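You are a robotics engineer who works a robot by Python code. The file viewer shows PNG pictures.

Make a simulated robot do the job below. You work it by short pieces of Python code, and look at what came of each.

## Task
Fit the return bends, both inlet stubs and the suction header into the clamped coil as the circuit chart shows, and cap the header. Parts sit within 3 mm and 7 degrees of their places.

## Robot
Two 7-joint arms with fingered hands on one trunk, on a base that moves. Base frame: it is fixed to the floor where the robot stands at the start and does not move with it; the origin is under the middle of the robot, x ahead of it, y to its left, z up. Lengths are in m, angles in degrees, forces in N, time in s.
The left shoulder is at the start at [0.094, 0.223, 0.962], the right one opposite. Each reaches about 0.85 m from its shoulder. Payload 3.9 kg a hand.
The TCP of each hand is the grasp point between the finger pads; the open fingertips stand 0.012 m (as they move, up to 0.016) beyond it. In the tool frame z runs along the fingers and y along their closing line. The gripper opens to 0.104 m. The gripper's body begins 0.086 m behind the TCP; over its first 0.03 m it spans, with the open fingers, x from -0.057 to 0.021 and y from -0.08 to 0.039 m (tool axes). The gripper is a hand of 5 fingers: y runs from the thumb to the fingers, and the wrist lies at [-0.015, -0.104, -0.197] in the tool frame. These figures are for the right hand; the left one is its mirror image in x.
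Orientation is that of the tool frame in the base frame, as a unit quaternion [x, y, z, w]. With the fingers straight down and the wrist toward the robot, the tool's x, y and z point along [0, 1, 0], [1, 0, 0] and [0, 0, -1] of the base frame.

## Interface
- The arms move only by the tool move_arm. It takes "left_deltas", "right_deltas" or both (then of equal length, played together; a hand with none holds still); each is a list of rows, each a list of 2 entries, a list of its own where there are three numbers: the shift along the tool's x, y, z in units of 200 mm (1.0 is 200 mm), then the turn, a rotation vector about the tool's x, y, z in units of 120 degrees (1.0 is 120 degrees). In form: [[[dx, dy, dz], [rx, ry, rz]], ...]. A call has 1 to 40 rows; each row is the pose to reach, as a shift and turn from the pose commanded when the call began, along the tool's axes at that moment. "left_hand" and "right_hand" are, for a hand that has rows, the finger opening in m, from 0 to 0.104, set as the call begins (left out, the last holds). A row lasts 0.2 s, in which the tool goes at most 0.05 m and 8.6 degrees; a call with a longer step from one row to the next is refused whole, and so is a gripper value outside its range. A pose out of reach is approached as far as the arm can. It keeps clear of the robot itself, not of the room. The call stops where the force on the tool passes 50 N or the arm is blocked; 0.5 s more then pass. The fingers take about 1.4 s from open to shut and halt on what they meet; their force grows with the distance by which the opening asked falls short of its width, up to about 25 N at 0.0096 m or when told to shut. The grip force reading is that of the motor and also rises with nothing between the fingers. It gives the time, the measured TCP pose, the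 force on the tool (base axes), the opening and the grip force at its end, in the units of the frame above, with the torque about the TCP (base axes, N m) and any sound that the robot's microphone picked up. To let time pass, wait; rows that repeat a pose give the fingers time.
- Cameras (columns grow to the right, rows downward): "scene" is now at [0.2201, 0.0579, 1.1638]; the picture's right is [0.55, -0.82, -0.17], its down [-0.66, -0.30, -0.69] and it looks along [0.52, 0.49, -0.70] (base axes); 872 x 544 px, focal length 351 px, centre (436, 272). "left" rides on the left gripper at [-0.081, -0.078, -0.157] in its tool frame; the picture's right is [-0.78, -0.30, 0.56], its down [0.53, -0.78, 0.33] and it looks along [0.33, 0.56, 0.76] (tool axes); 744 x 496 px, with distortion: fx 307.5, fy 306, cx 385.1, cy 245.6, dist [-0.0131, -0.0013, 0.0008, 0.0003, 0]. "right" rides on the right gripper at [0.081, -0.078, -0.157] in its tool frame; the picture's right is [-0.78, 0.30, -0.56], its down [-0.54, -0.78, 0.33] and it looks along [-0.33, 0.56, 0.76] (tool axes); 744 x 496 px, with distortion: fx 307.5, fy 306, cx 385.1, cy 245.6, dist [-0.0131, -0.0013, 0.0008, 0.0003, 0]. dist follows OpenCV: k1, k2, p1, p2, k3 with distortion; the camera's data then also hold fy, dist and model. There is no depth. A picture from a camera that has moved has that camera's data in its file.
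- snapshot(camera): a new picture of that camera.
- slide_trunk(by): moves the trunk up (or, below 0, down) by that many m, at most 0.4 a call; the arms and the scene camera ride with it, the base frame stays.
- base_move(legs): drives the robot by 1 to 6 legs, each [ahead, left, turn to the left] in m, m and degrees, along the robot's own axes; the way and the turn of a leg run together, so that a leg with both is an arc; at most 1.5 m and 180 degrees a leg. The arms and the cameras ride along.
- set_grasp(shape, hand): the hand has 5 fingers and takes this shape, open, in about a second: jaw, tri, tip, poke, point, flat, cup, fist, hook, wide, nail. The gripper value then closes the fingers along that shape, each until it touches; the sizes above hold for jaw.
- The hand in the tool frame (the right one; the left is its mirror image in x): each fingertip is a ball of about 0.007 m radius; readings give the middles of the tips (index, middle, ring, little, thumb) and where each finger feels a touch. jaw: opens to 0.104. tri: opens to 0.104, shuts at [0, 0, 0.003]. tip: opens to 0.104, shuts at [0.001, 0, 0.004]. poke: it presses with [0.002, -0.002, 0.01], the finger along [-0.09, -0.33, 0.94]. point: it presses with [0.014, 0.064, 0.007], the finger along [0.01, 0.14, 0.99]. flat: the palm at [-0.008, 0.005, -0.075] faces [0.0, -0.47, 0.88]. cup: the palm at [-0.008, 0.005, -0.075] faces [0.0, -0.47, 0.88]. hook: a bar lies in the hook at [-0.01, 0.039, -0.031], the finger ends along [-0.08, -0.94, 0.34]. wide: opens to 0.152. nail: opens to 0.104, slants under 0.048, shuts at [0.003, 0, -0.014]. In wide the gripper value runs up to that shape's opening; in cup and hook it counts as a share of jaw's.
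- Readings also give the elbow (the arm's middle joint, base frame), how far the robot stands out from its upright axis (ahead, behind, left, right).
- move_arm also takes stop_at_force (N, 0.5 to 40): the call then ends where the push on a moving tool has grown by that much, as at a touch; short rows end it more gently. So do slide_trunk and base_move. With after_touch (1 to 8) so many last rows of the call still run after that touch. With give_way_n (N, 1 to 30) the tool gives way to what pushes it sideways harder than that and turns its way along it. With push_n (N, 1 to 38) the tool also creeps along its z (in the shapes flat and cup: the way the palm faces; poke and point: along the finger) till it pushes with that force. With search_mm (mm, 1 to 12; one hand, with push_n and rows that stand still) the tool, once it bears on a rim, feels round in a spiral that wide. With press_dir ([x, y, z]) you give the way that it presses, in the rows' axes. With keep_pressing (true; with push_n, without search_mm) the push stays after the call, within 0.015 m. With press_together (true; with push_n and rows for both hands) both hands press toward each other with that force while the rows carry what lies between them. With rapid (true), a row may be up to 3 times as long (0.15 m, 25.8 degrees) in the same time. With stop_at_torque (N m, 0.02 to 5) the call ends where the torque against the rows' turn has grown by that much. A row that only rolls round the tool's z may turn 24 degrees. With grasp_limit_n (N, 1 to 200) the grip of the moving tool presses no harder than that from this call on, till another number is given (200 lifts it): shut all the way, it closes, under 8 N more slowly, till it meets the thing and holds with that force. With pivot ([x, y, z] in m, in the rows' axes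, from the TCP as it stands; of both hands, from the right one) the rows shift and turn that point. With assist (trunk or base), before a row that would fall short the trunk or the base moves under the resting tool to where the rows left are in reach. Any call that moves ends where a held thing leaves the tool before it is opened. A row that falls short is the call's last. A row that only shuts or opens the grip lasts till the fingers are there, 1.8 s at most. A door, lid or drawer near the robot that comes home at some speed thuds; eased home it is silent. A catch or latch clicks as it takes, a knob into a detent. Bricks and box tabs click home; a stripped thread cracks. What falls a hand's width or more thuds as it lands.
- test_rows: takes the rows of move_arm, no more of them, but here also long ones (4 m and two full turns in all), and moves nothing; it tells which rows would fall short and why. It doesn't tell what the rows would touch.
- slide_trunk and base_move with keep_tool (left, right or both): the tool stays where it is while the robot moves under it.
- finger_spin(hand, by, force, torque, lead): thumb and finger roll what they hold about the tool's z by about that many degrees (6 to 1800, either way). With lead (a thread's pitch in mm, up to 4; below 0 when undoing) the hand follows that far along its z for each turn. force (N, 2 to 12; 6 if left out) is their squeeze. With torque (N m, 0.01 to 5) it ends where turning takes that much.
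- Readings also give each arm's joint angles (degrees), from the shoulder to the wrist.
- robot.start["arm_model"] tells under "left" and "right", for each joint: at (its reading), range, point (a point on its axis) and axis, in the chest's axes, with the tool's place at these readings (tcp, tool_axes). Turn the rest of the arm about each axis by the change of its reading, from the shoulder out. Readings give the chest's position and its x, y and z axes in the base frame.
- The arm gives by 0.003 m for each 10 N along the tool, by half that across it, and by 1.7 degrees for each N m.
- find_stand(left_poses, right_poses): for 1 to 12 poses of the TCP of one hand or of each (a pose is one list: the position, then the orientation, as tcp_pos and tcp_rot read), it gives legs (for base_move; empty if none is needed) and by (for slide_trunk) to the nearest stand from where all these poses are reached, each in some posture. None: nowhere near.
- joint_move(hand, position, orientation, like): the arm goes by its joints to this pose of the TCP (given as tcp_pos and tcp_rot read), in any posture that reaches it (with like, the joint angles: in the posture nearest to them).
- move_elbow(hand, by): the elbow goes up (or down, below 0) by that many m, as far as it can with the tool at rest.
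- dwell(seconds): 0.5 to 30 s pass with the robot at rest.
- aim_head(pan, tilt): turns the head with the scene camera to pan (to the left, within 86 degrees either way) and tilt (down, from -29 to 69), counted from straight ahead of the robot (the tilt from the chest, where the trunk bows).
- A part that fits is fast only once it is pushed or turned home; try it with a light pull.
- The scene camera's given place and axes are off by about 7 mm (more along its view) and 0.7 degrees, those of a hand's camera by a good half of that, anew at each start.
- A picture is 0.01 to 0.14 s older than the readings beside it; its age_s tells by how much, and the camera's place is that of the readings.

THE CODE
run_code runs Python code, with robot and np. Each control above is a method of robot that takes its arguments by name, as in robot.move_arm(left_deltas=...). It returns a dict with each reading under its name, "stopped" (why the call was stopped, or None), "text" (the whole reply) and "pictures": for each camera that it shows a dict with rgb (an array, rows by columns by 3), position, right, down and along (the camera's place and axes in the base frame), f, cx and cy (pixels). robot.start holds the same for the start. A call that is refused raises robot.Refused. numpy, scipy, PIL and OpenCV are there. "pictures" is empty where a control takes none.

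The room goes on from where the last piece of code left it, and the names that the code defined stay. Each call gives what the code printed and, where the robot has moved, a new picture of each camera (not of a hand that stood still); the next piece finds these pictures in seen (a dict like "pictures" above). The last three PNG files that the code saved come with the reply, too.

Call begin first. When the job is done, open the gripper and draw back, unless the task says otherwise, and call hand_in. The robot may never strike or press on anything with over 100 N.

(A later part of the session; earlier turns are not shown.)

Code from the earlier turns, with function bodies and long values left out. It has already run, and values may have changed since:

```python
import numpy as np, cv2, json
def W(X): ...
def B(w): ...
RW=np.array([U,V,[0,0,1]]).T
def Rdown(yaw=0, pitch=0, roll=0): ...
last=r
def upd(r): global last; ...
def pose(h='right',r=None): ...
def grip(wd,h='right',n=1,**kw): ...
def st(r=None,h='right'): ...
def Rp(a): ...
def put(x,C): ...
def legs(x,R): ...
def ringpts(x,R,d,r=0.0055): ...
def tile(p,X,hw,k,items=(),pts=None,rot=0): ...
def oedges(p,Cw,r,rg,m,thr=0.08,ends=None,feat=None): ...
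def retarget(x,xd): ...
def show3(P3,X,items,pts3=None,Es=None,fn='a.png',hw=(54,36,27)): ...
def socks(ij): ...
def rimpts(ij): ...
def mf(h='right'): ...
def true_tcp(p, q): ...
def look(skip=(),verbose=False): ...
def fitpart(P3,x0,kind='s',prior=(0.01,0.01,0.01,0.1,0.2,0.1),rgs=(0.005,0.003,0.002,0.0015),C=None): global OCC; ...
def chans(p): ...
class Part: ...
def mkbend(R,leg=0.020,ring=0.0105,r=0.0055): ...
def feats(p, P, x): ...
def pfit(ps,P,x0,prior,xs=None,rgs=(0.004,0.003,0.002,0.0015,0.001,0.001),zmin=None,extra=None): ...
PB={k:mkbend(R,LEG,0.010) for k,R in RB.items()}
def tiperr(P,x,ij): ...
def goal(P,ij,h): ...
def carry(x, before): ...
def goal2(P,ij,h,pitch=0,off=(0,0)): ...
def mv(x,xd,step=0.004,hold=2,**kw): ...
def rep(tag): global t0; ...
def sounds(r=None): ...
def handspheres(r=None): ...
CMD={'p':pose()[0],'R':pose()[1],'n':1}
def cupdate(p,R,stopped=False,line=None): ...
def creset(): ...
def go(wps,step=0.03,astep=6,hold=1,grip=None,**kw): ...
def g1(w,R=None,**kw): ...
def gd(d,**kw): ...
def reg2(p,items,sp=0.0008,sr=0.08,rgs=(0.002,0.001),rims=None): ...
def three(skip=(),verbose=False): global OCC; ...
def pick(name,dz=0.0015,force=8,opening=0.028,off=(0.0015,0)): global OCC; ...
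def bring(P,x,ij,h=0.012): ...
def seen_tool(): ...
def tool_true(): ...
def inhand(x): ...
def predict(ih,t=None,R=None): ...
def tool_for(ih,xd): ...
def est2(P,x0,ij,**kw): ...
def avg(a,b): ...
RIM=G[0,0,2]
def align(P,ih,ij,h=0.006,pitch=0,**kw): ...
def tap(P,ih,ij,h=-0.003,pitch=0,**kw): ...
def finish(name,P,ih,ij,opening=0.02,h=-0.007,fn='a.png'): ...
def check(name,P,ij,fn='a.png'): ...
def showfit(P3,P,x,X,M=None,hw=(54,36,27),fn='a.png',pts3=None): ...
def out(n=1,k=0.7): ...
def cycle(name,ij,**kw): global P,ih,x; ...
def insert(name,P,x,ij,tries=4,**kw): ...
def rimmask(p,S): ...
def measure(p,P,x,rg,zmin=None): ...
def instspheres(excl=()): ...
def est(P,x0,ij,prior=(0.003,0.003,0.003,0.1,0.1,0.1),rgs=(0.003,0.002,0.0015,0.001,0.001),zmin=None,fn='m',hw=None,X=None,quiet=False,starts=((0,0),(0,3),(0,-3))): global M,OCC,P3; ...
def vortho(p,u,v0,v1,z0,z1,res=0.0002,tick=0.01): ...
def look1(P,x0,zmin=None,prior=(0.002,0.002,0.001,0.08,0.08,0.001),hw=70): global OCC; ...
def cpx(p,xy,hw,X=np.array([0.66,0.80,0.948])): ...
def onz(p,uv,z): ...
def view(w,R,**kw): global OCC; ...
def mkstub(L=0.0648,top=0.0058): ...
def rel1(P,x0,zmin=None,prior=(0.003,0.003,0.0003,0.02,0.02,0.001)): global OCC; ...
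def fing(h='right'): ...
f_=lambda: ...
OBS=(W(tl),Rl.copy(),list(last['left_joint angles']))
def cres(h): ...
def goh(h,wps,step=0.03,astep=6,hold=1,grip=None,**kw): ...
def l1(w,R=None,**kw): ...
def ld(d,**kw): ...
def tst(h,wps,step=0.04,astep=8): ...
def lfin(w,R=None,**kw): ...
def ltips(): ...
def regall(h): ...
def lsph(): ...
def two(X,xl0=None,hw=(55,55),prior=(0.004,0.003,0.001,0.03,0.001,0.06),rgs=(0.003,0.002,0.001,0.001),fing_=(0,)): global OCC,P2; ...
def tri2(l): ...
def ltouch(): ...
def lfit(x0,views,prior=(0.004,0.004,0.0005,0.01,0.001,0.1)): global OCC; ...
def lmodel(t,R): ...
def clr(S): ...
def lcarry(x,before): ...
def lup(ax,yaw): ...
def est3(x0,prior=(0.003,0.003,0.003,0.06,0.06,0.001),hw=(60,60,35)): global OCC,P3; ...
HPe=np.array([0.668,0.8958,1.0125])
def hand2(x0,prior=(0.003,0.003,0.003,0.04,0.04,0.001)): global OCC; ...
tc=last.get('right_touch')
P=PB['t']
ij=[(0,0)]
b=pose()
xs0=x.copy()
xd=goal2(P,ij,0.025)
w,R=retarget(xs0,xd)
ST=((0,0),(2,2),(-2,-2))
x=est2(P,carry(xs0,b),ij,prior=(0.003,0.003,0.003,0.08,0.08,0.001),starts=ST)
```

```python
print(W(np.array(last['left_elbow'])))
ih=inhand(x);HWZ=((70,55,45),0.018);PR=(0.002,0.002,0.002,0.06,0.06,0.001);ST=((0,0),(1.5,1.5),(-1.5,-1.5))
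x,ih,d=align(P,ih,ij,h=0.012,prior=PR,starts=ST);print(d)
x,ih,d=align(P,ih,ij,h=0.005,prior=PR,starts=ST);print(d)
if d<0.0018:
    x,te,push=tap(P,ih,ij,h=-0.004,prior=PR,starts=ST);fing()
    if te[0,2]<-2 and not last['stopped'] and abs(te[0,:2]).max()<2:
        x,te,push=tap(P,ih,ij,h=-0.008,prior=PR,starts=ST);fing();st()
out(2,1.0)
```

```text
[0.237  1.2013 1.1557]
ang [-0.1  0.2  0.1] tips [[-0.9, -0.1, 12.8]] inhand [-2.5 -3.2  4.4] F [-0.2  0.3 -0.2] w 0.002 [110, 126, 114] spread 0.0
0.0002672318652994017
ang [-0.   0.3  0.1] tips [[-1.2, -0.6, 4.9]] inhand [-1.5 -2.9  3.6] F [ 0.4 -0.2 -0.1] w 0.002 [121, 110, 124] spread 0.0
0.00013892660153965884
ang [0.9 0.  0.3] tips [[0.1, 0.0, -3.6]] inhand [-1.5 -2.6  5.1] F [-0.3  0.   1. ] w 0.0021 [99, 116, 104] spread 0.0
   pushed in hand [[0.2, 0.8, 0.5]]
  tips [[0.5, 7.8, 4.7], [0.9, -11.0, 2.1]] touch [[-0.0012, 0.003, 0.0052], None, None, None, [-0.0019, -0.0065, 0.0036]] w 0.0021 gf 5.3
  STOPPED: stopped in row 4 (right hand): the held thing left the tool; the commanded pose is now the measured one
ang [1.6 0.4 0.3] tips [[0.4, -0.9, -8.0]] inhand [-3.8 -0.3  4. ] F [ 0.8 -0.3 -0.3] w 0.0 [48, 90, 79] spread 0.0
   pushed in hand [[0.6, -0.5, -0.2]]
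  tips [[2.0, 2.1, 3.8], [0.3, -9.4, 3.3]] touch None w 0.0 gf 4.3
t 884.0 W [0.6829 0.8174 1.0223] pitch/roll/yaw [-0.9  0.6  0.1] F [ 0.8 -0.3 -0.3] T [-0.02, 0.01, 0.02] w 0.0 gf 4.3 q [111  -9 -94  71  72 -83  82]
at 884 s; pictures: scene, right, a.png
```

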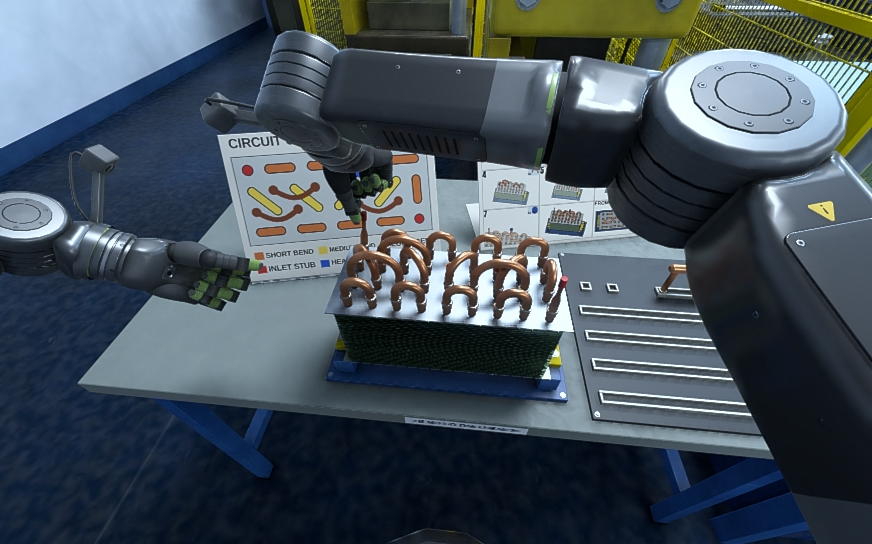

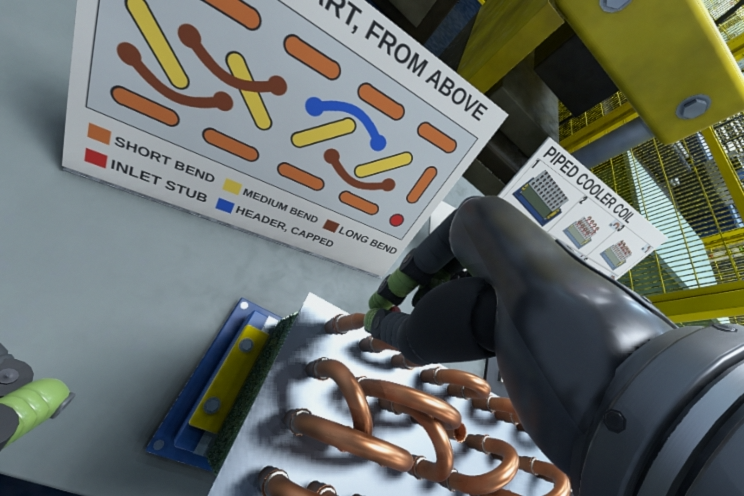

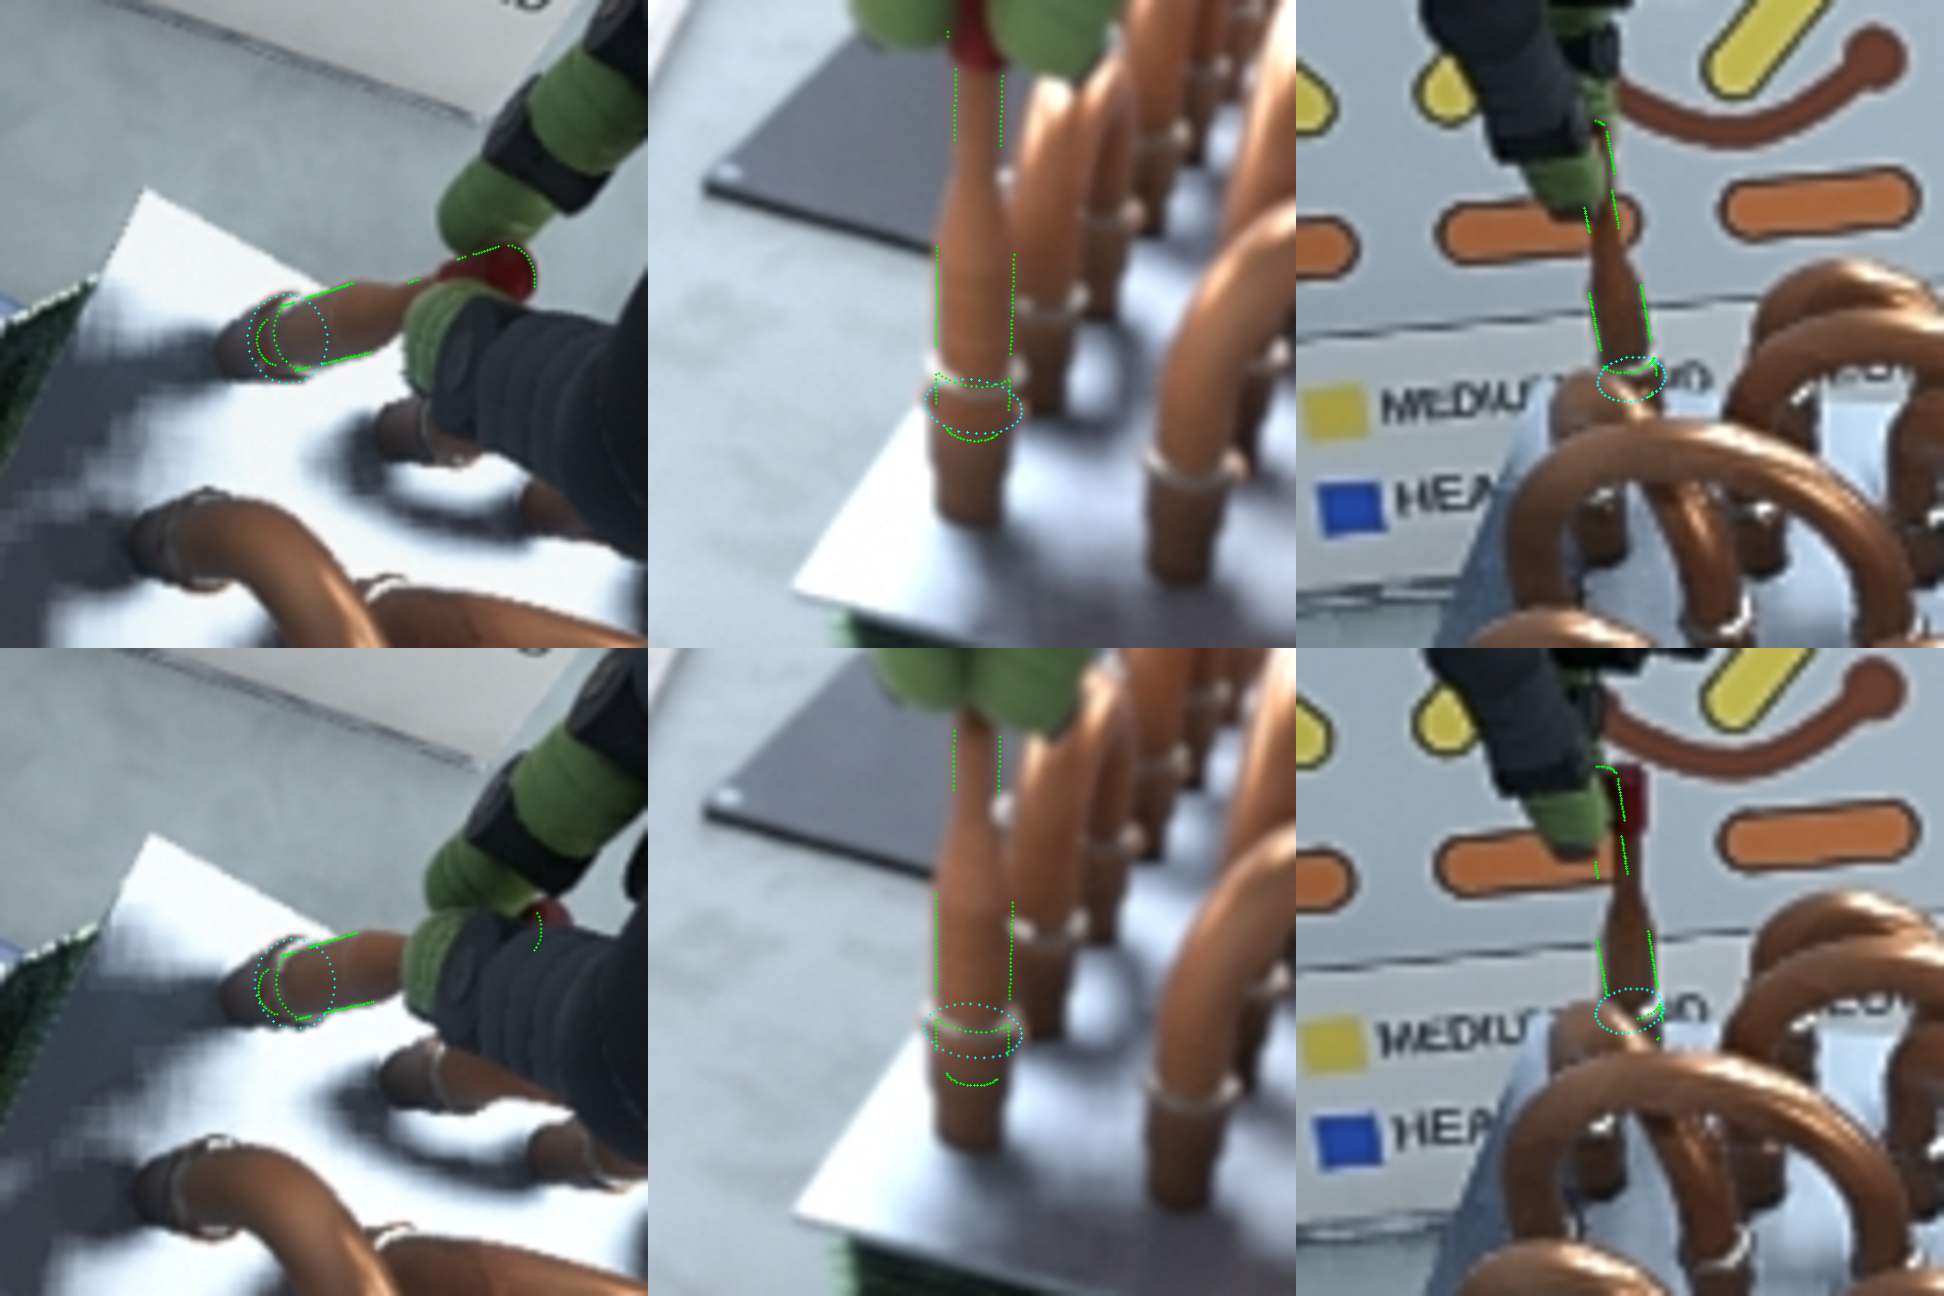

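```python
creset()
gd((0,0.014,0.0),step=0.001,hold=3);fing();st()
HWZ=((70,65,45),0.03);ST=((0,0),(3,0),(6,0))
x=est2(P,goal2(P,ij,-0.0105),ij,zmin=RIM+0.001,prior=(0.002,0.002,0.002,0.1,0.1,0.001),starts=ST);out(1,1.0)
```

```text
tips [[2.4, 3.9, 4.1], [-0.7, -5.8, 3.7]] touch None w 0.0 gf 5.3
t 887.8 W [0.6831 0.8307 1.0227] pitch/roll/yaw [-0.9  0.6  0.1] F [-0.4 -0.8  0.1] T [0.01, 0.02, -0.02] w 0.0 gf 5.3 q [111 -12 -93  67  72 -83  82]
ang [ 0.8  1.5 -0. ] tips [[0.2, -1.1, -8.2]] inhand [-16.4   0.6   4.4] F [-0.  -0.  -0.2] w 0.0 [38, 69, 69] spread 1.9
at 888 s; pictures: scene, right, a.png
```

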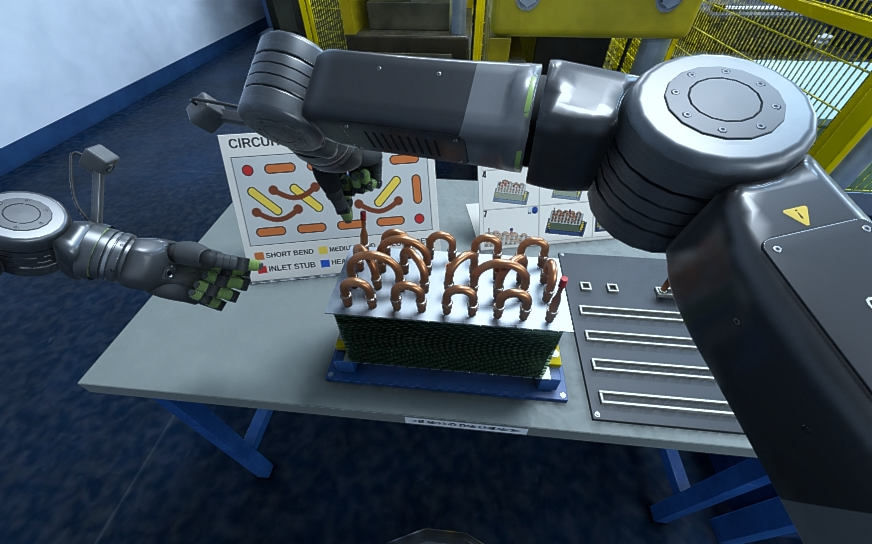

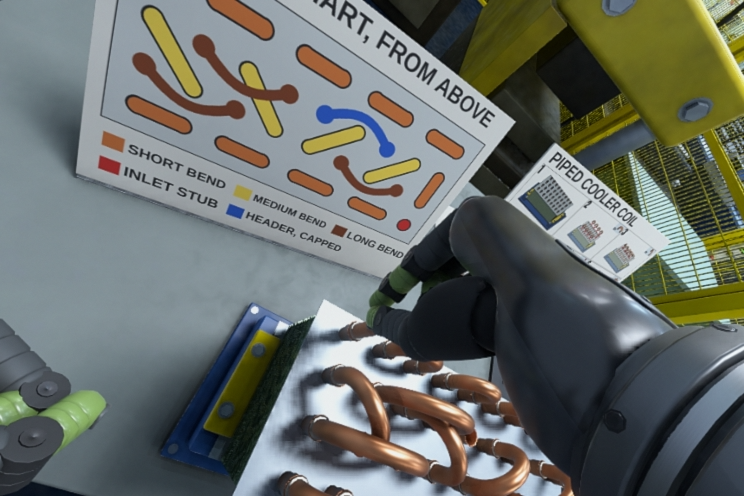

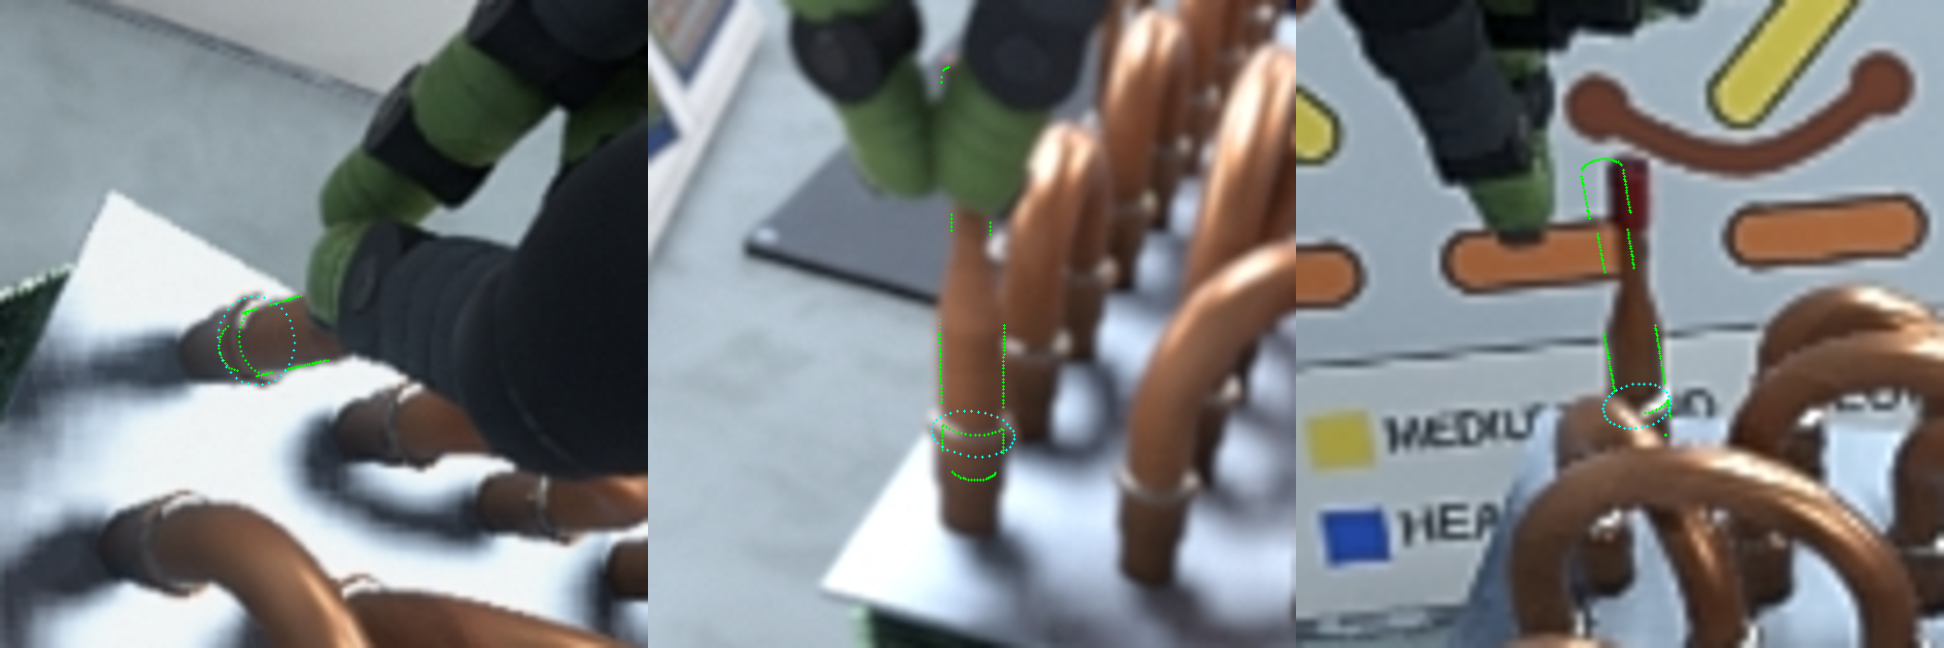

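```python
gd((0,0.004,0.04),step=0.006,hold=0);g1(np.array([0.683,0.811,1.06]),Rdown(0),step=0.01,hold=3,grip=0.024);st()
def tilted(P,ij,r,p,h=-0.0095):
    x=np.r_[0,0,0,np.radians(r),np.radians(p),0];x[:3]+=socks(ij)[0]+(0,0,h)-W(put(x,P.tips))[0];return x
ST=((0,0),(2,0),(-2,0))
x=est2(P,tilted(P,ij,6,0),ij,zmin=RIM+0.001,prior=(0.003,0.003,0.002,0.1,0.1,0.001),starts=ST);out(1,1.0);print(x[:3])
```

```text
t 890.8 W [0.6841 0.8105 1.0606] pitch/roll/yaw [0.1 0.2 0.2] F [ 0.2 -0.1 -0.2] T [-0.03, 0.01, -0.03] w 0.0241 gf 0.0 q [114  -8 -91  70  73 -86  80]
ang [6.5 3.1 0. ] tips [[0.2, 0.6, -8.5]] inhand [-1.1  1.2 43.3] F [-0.6 -0.5 -0.1] w 0.0241 [123, 145, 122] spread 0.0
[0.6854 0.8096 1.0173]
at 891 s; pictures: scene, right, a.png
```

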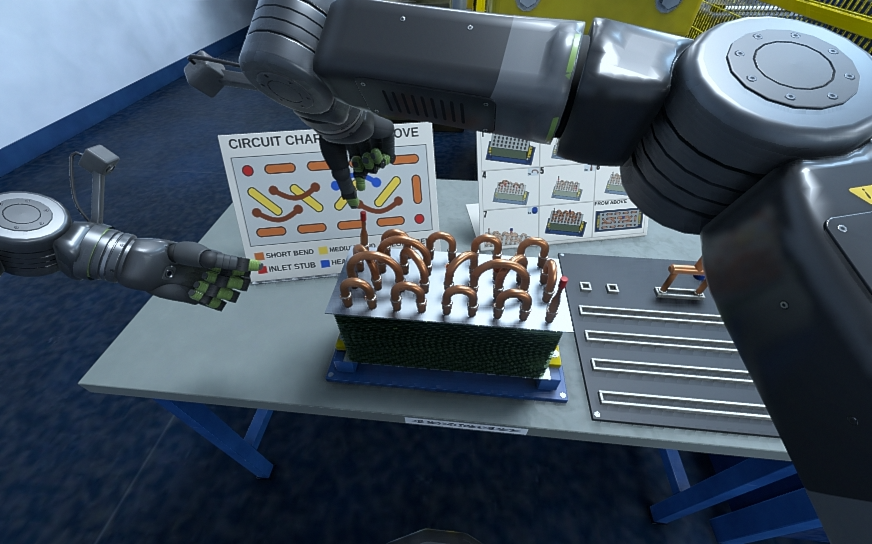

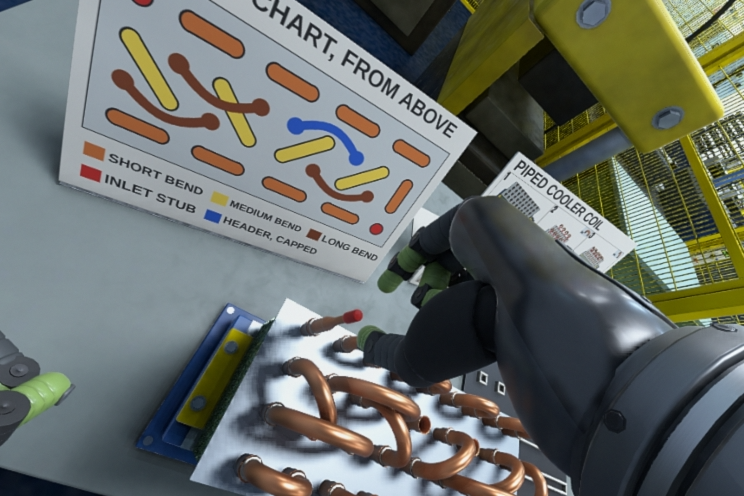

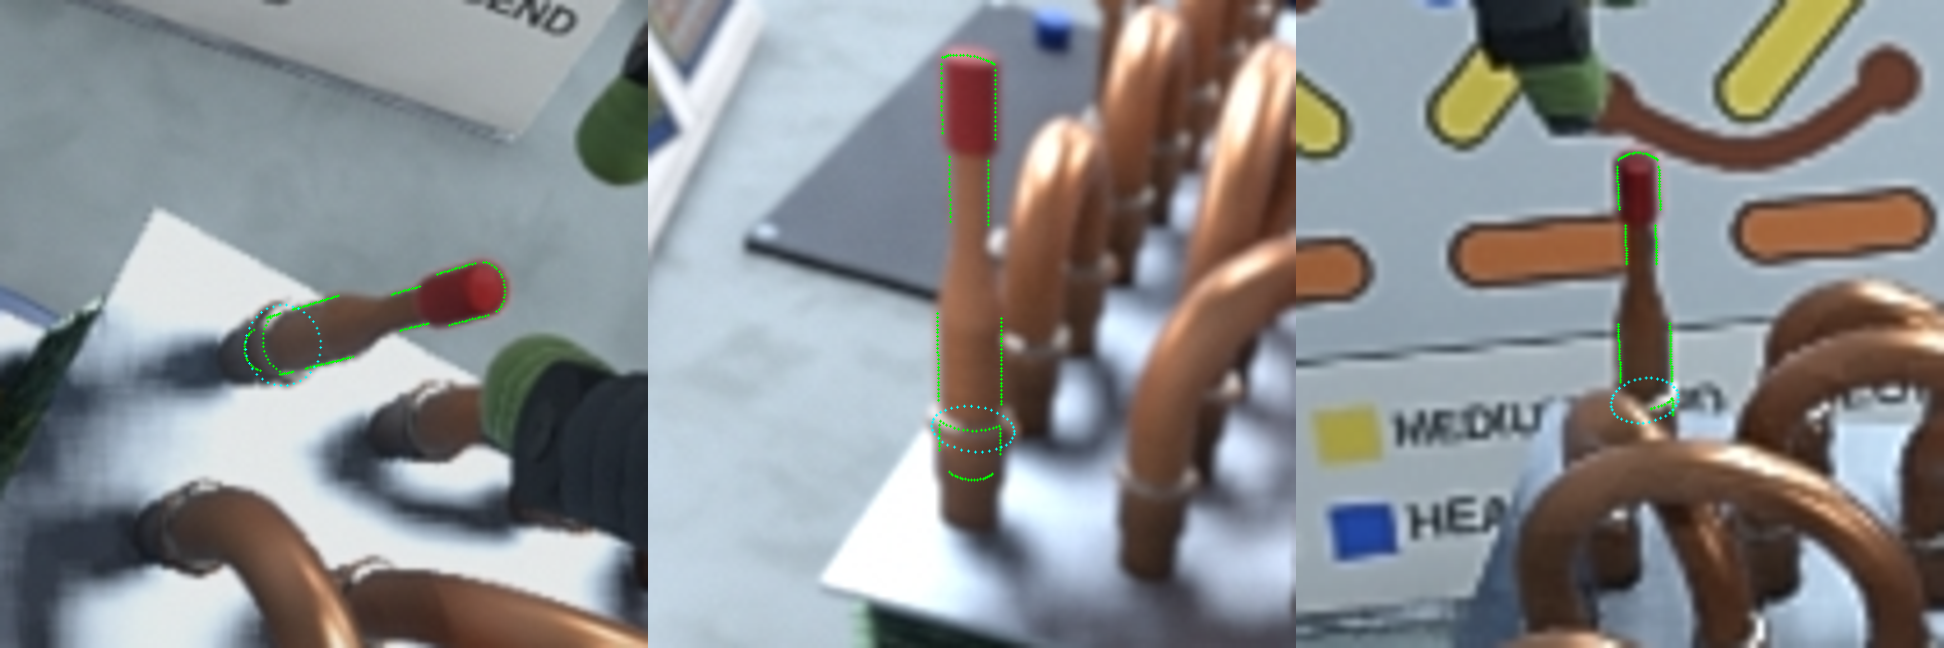

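```python
xs=x.copy();tgt=np.array([0.0009,-0.002,0.0032]);Rg=Rp(np.r_[x[3:5],0])@RW.T@Rdown(0)
wg_=W(B(x[:3])-Rg@tgt)
g1(W(B(wg_)-Rg[:,2]*0.018),Rg,step=0.01,astep=3,hold=1)
PR=(0.002,0.002,0.001,0.03,0.03,0.001);ST=((0,0),)
for k in range(7):
    g1(wg_,Rg,step=0.004,hold=2,stop_at_force=2)
    x=est2(P,xs,ij,zmin=RIM+0.001,prior=PR,starts=ST,quiet=True);t,R=tool_true();e=R.T@(B(x[:3])-t);print((e*1000).round(1),np.degrees(x[3:5]).round(1),(pose()[1].T@(B(xs[:3])-pose()[0])*1000).round(1))
    if abs(e[0]-tgt[0])<0.0006 and abs(e[1]-tgt[1])<0.0015 and abs(e[2]-tgt[2])<0.0013: print('centred');break
    gd((0,0,0.001),hold=0)
out(1,1.0)
```

```text
[ 0.7 -2.1  3.1] [6.6 3.3] [ 0.3 -2.2  3.6]
centred
at 893 s; pictures: scene, right, a.png
```

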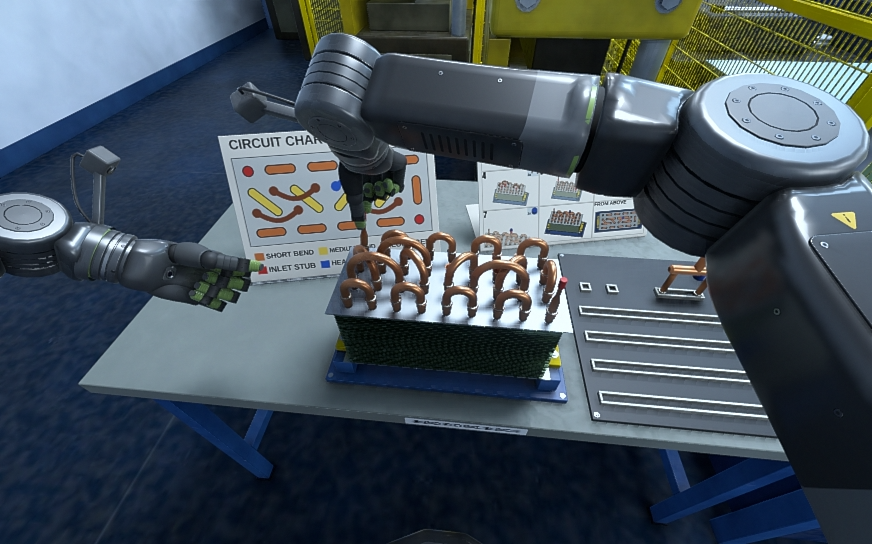

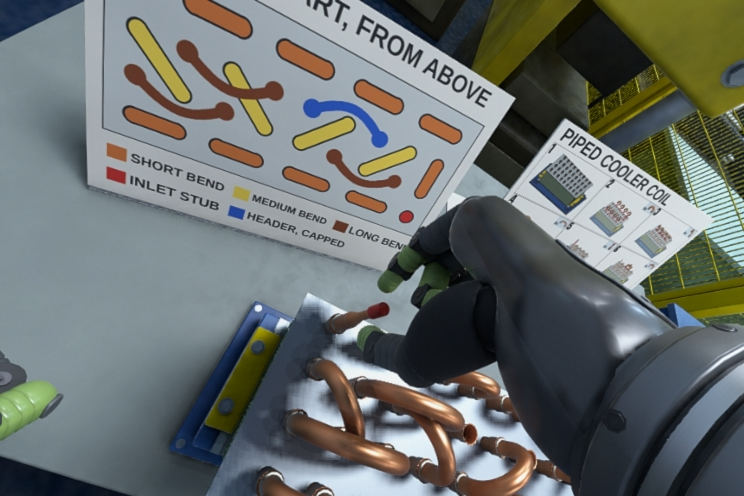

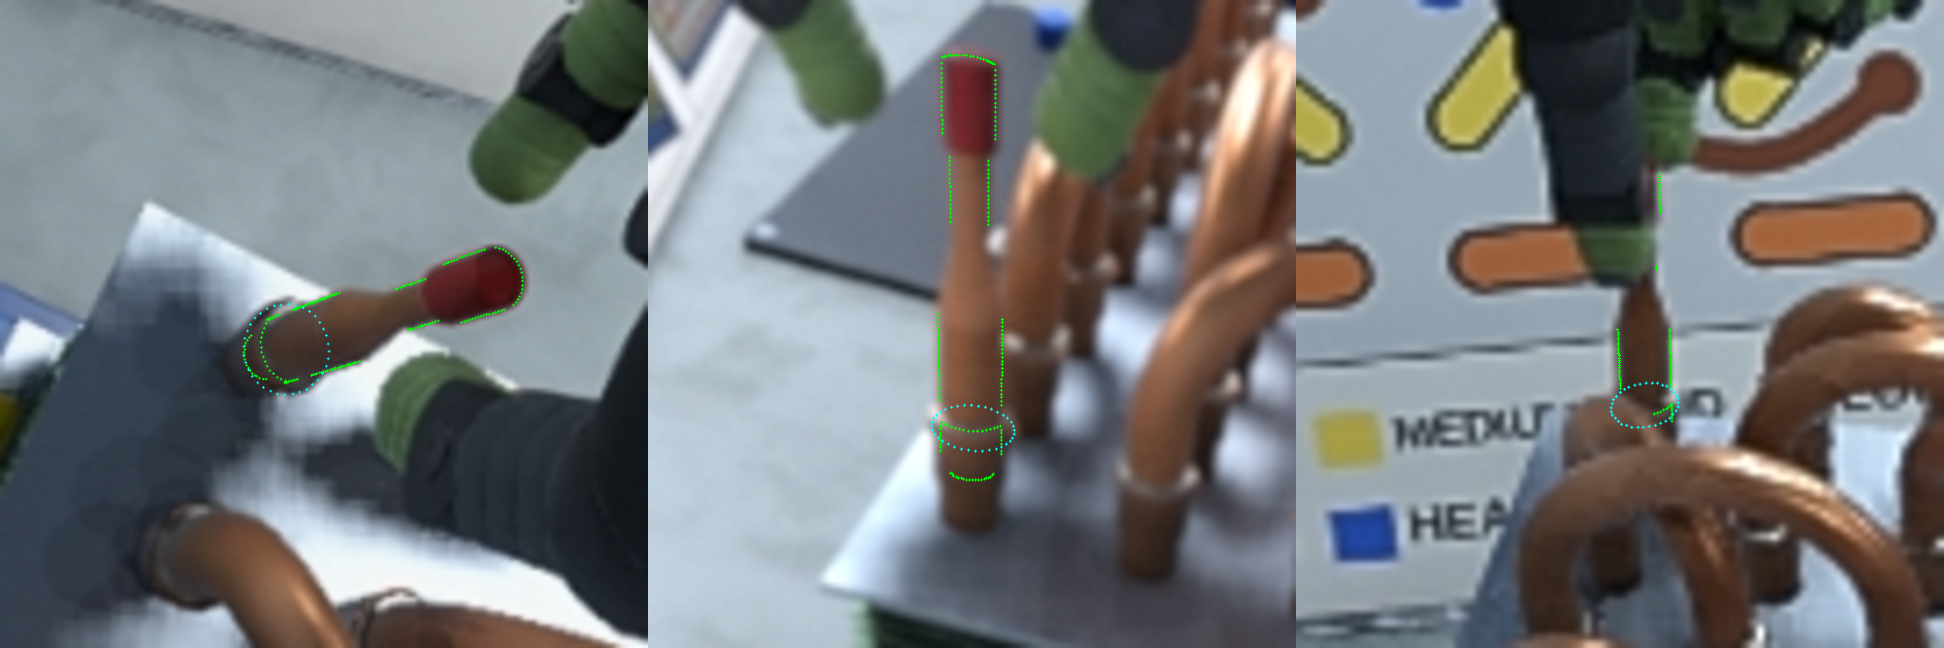

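```python
grip(0.0,n=2,grasp_limit_n=4);fing()
PR=(0.002,0.002,0.001,0.05,0.05,0.001);ST=((0,0),(1.5,1.5),(-1.5,-1.5))
x=est2(P,x,ij,zmin=RIM+0.001,prior=PR,starts=ST);tc=last.get('right_touch')
if tc and tc[0] and tc[4]:
    ih=inhand(x);h_=tiperr(P,x,ij)[0,2]/1000
    g1(*tool_for(ih,goal2(P,ij,h_-0.0005)),step=0.0012,astep=1.2,hold=2,stop_at_force=2.5);fing();st()
    x=est2(P,predict(ih),ij,zmin=RIM+0.001,prior=PR,starts=ST)
out(2,1.0)
```

```text
tips [[0.8, 8.2, 4.3], [0.0, -10.4, 3.0]] touch [[0.0009, 0.004, 0.0056], None, None, None, [-0.0005, -0.0055, 0.004]] w 0.0015 gf 4.1
ang [6.4 4.6 0. ] tips [[-0.3, 0.6, -8.5]] inhand [ 0.3 -1.2  3.6] F [ 0.  -0.1  0.2] w 0.0015 [92, 118, 61] spread 0.0
  tips [[2.5, 7.7, 5.5], [0.0, -10.4, 3.0]] touch [[0.0007, 0.0025, 0.0049], None, None, None, [0.0011, -0.0067, 0.0026]] w 0.0024 gf 4.0
t 897.3 W [0.6834 0.8175 1.0218] pitch/roll/yaw [ 1.2  0.3 -0.3] F [0.4 0.5 0.1] T [0.02, -0.01, -0.01] w 0.0024 gf 4.0 q [111  -9 -93  73  69 -84  84]
ang [-1.  -0.1 -0.3] tips [[-0.1, 0.7, -8.3]] inhand [ 0.6 -1.9  3.7] F [0.5 0.3 0.3] w 0.0024 [85, 110, 54] spread 0.0
at 897 s; pictures: scene, right, a.png
```

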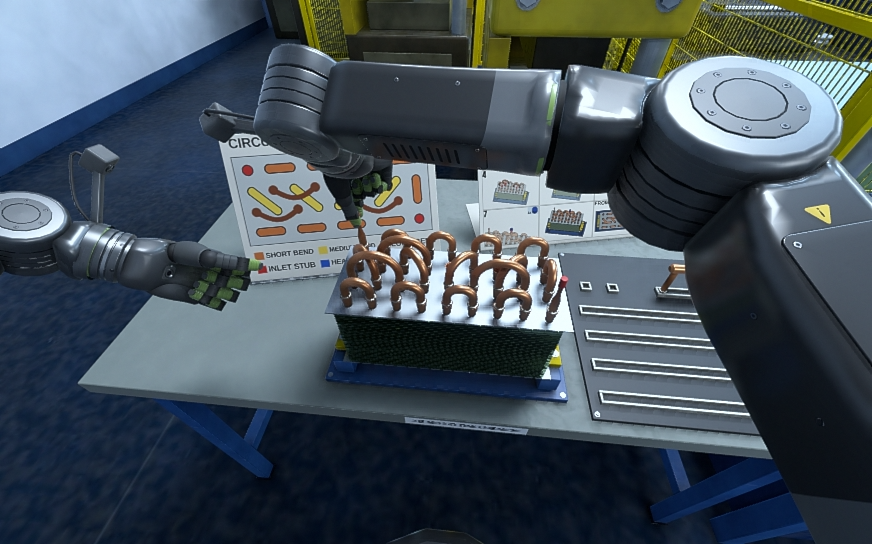

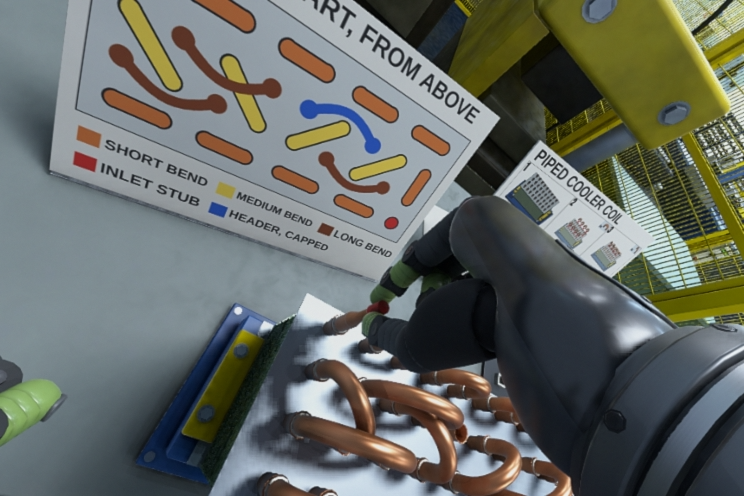

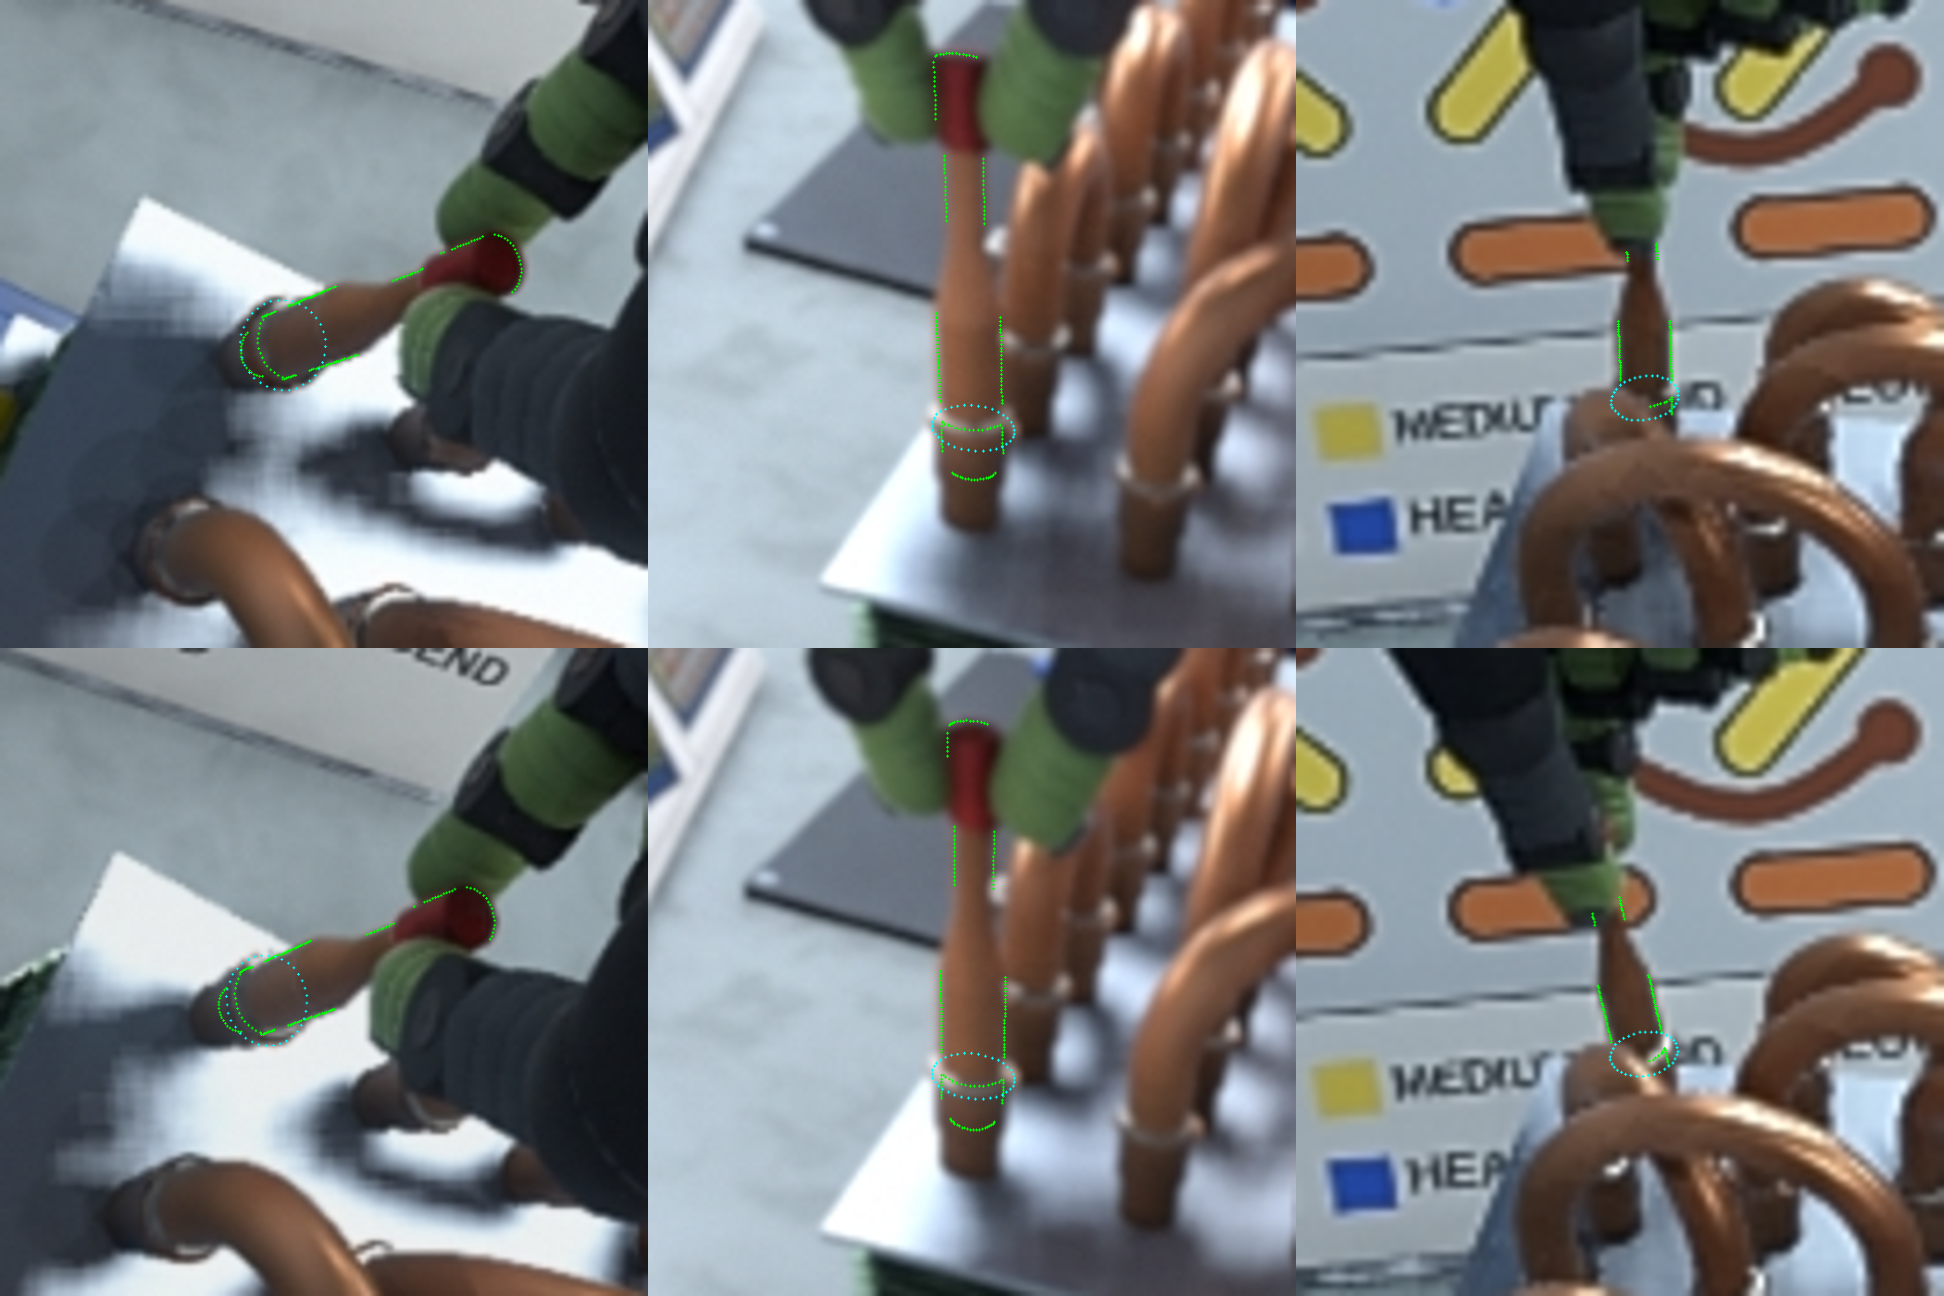

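```python
gd((0,-0.0005,-0.0018),step=0.0008,hold=1,stop_at_force=1.3);fing();st()
x=est2(P,x,ij,zmin=RIM+0.001,prior=PR,starts=ST)
if abs(np.degrees(x[3:5])).max()<3:
    grip(0.011,n=3);fing();x=est2(P,x,ij,zmin=RIM+0.001,prior=PR,starts=ST)
    if abs(np.degrees(x[3:5])).max()<3 and not last.get('right_touch'):
        grip(0.028,n=3);upd(robot.dwell(seconds=3));fing();x=est2(P,x,ij,zmin=RIM+0.001,prior=PR,starts=ST)
out(2,1.0)
```

```text
STOPPED: stopped in row 3 (right hand): the force on the tool changed by as much as was asked; the commanded pose now lies on the row's line, as far along as t
  tips [[2.5, 7.7, 5.5], [0.0, -10.4, 3.0]] touch [[0.0009, 0.0028, 0.0044], None, None, None, [0.0013, -0.0061, 0.0027]] w 0.0024 gf 3.9
t 898.4 W [0.6831 0.8154 1.0197] pitch/roll/yaw [ 1.2  0.3 -0.3] F [-0.1 -0.9  1.2] T [0.0, 0.03, 0.01] w 0.0024 gf 3.9 q [110  -8 -93  73  69 -84  84]
ang [-0.3  0.  -0.3] tips [[-0.1, 0.5, -8.4]] inhand [ 1.8 -1.6  1.7] F [-0.1 -0.9  1.2] w 0.0024 [85, 115, 53] spread 0.0
  tips [[0.8, 12.6, 4.2], [-0.2, -13.6, 3.1]] touch None w 0.0112 gf 0.1
ang [ 0.3  0.2 -0.3] tips [[-0.0, 0.6, -8.4]] inhand [ 1.2 -1.5  1.4] F [-0.   0.1  0.4] w 0.0112 [102, 124, 63] spread 0.0
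  tips [[0.5, 21.4, 4.0], [0.2, -21.8, 2.7]] touch None w 0.0276 gf 0.1
ang [ 0.3 -0.  -0.3] tips [[-0.1, 0.7, -8.3]] inhand [ 1.3 -1.7  1.2] F [-0.1 -0.1 -0. ] w 0.0276 [121, 138, 78] spread 0.0
at 905 s; pictures: scene, right, a.png
```

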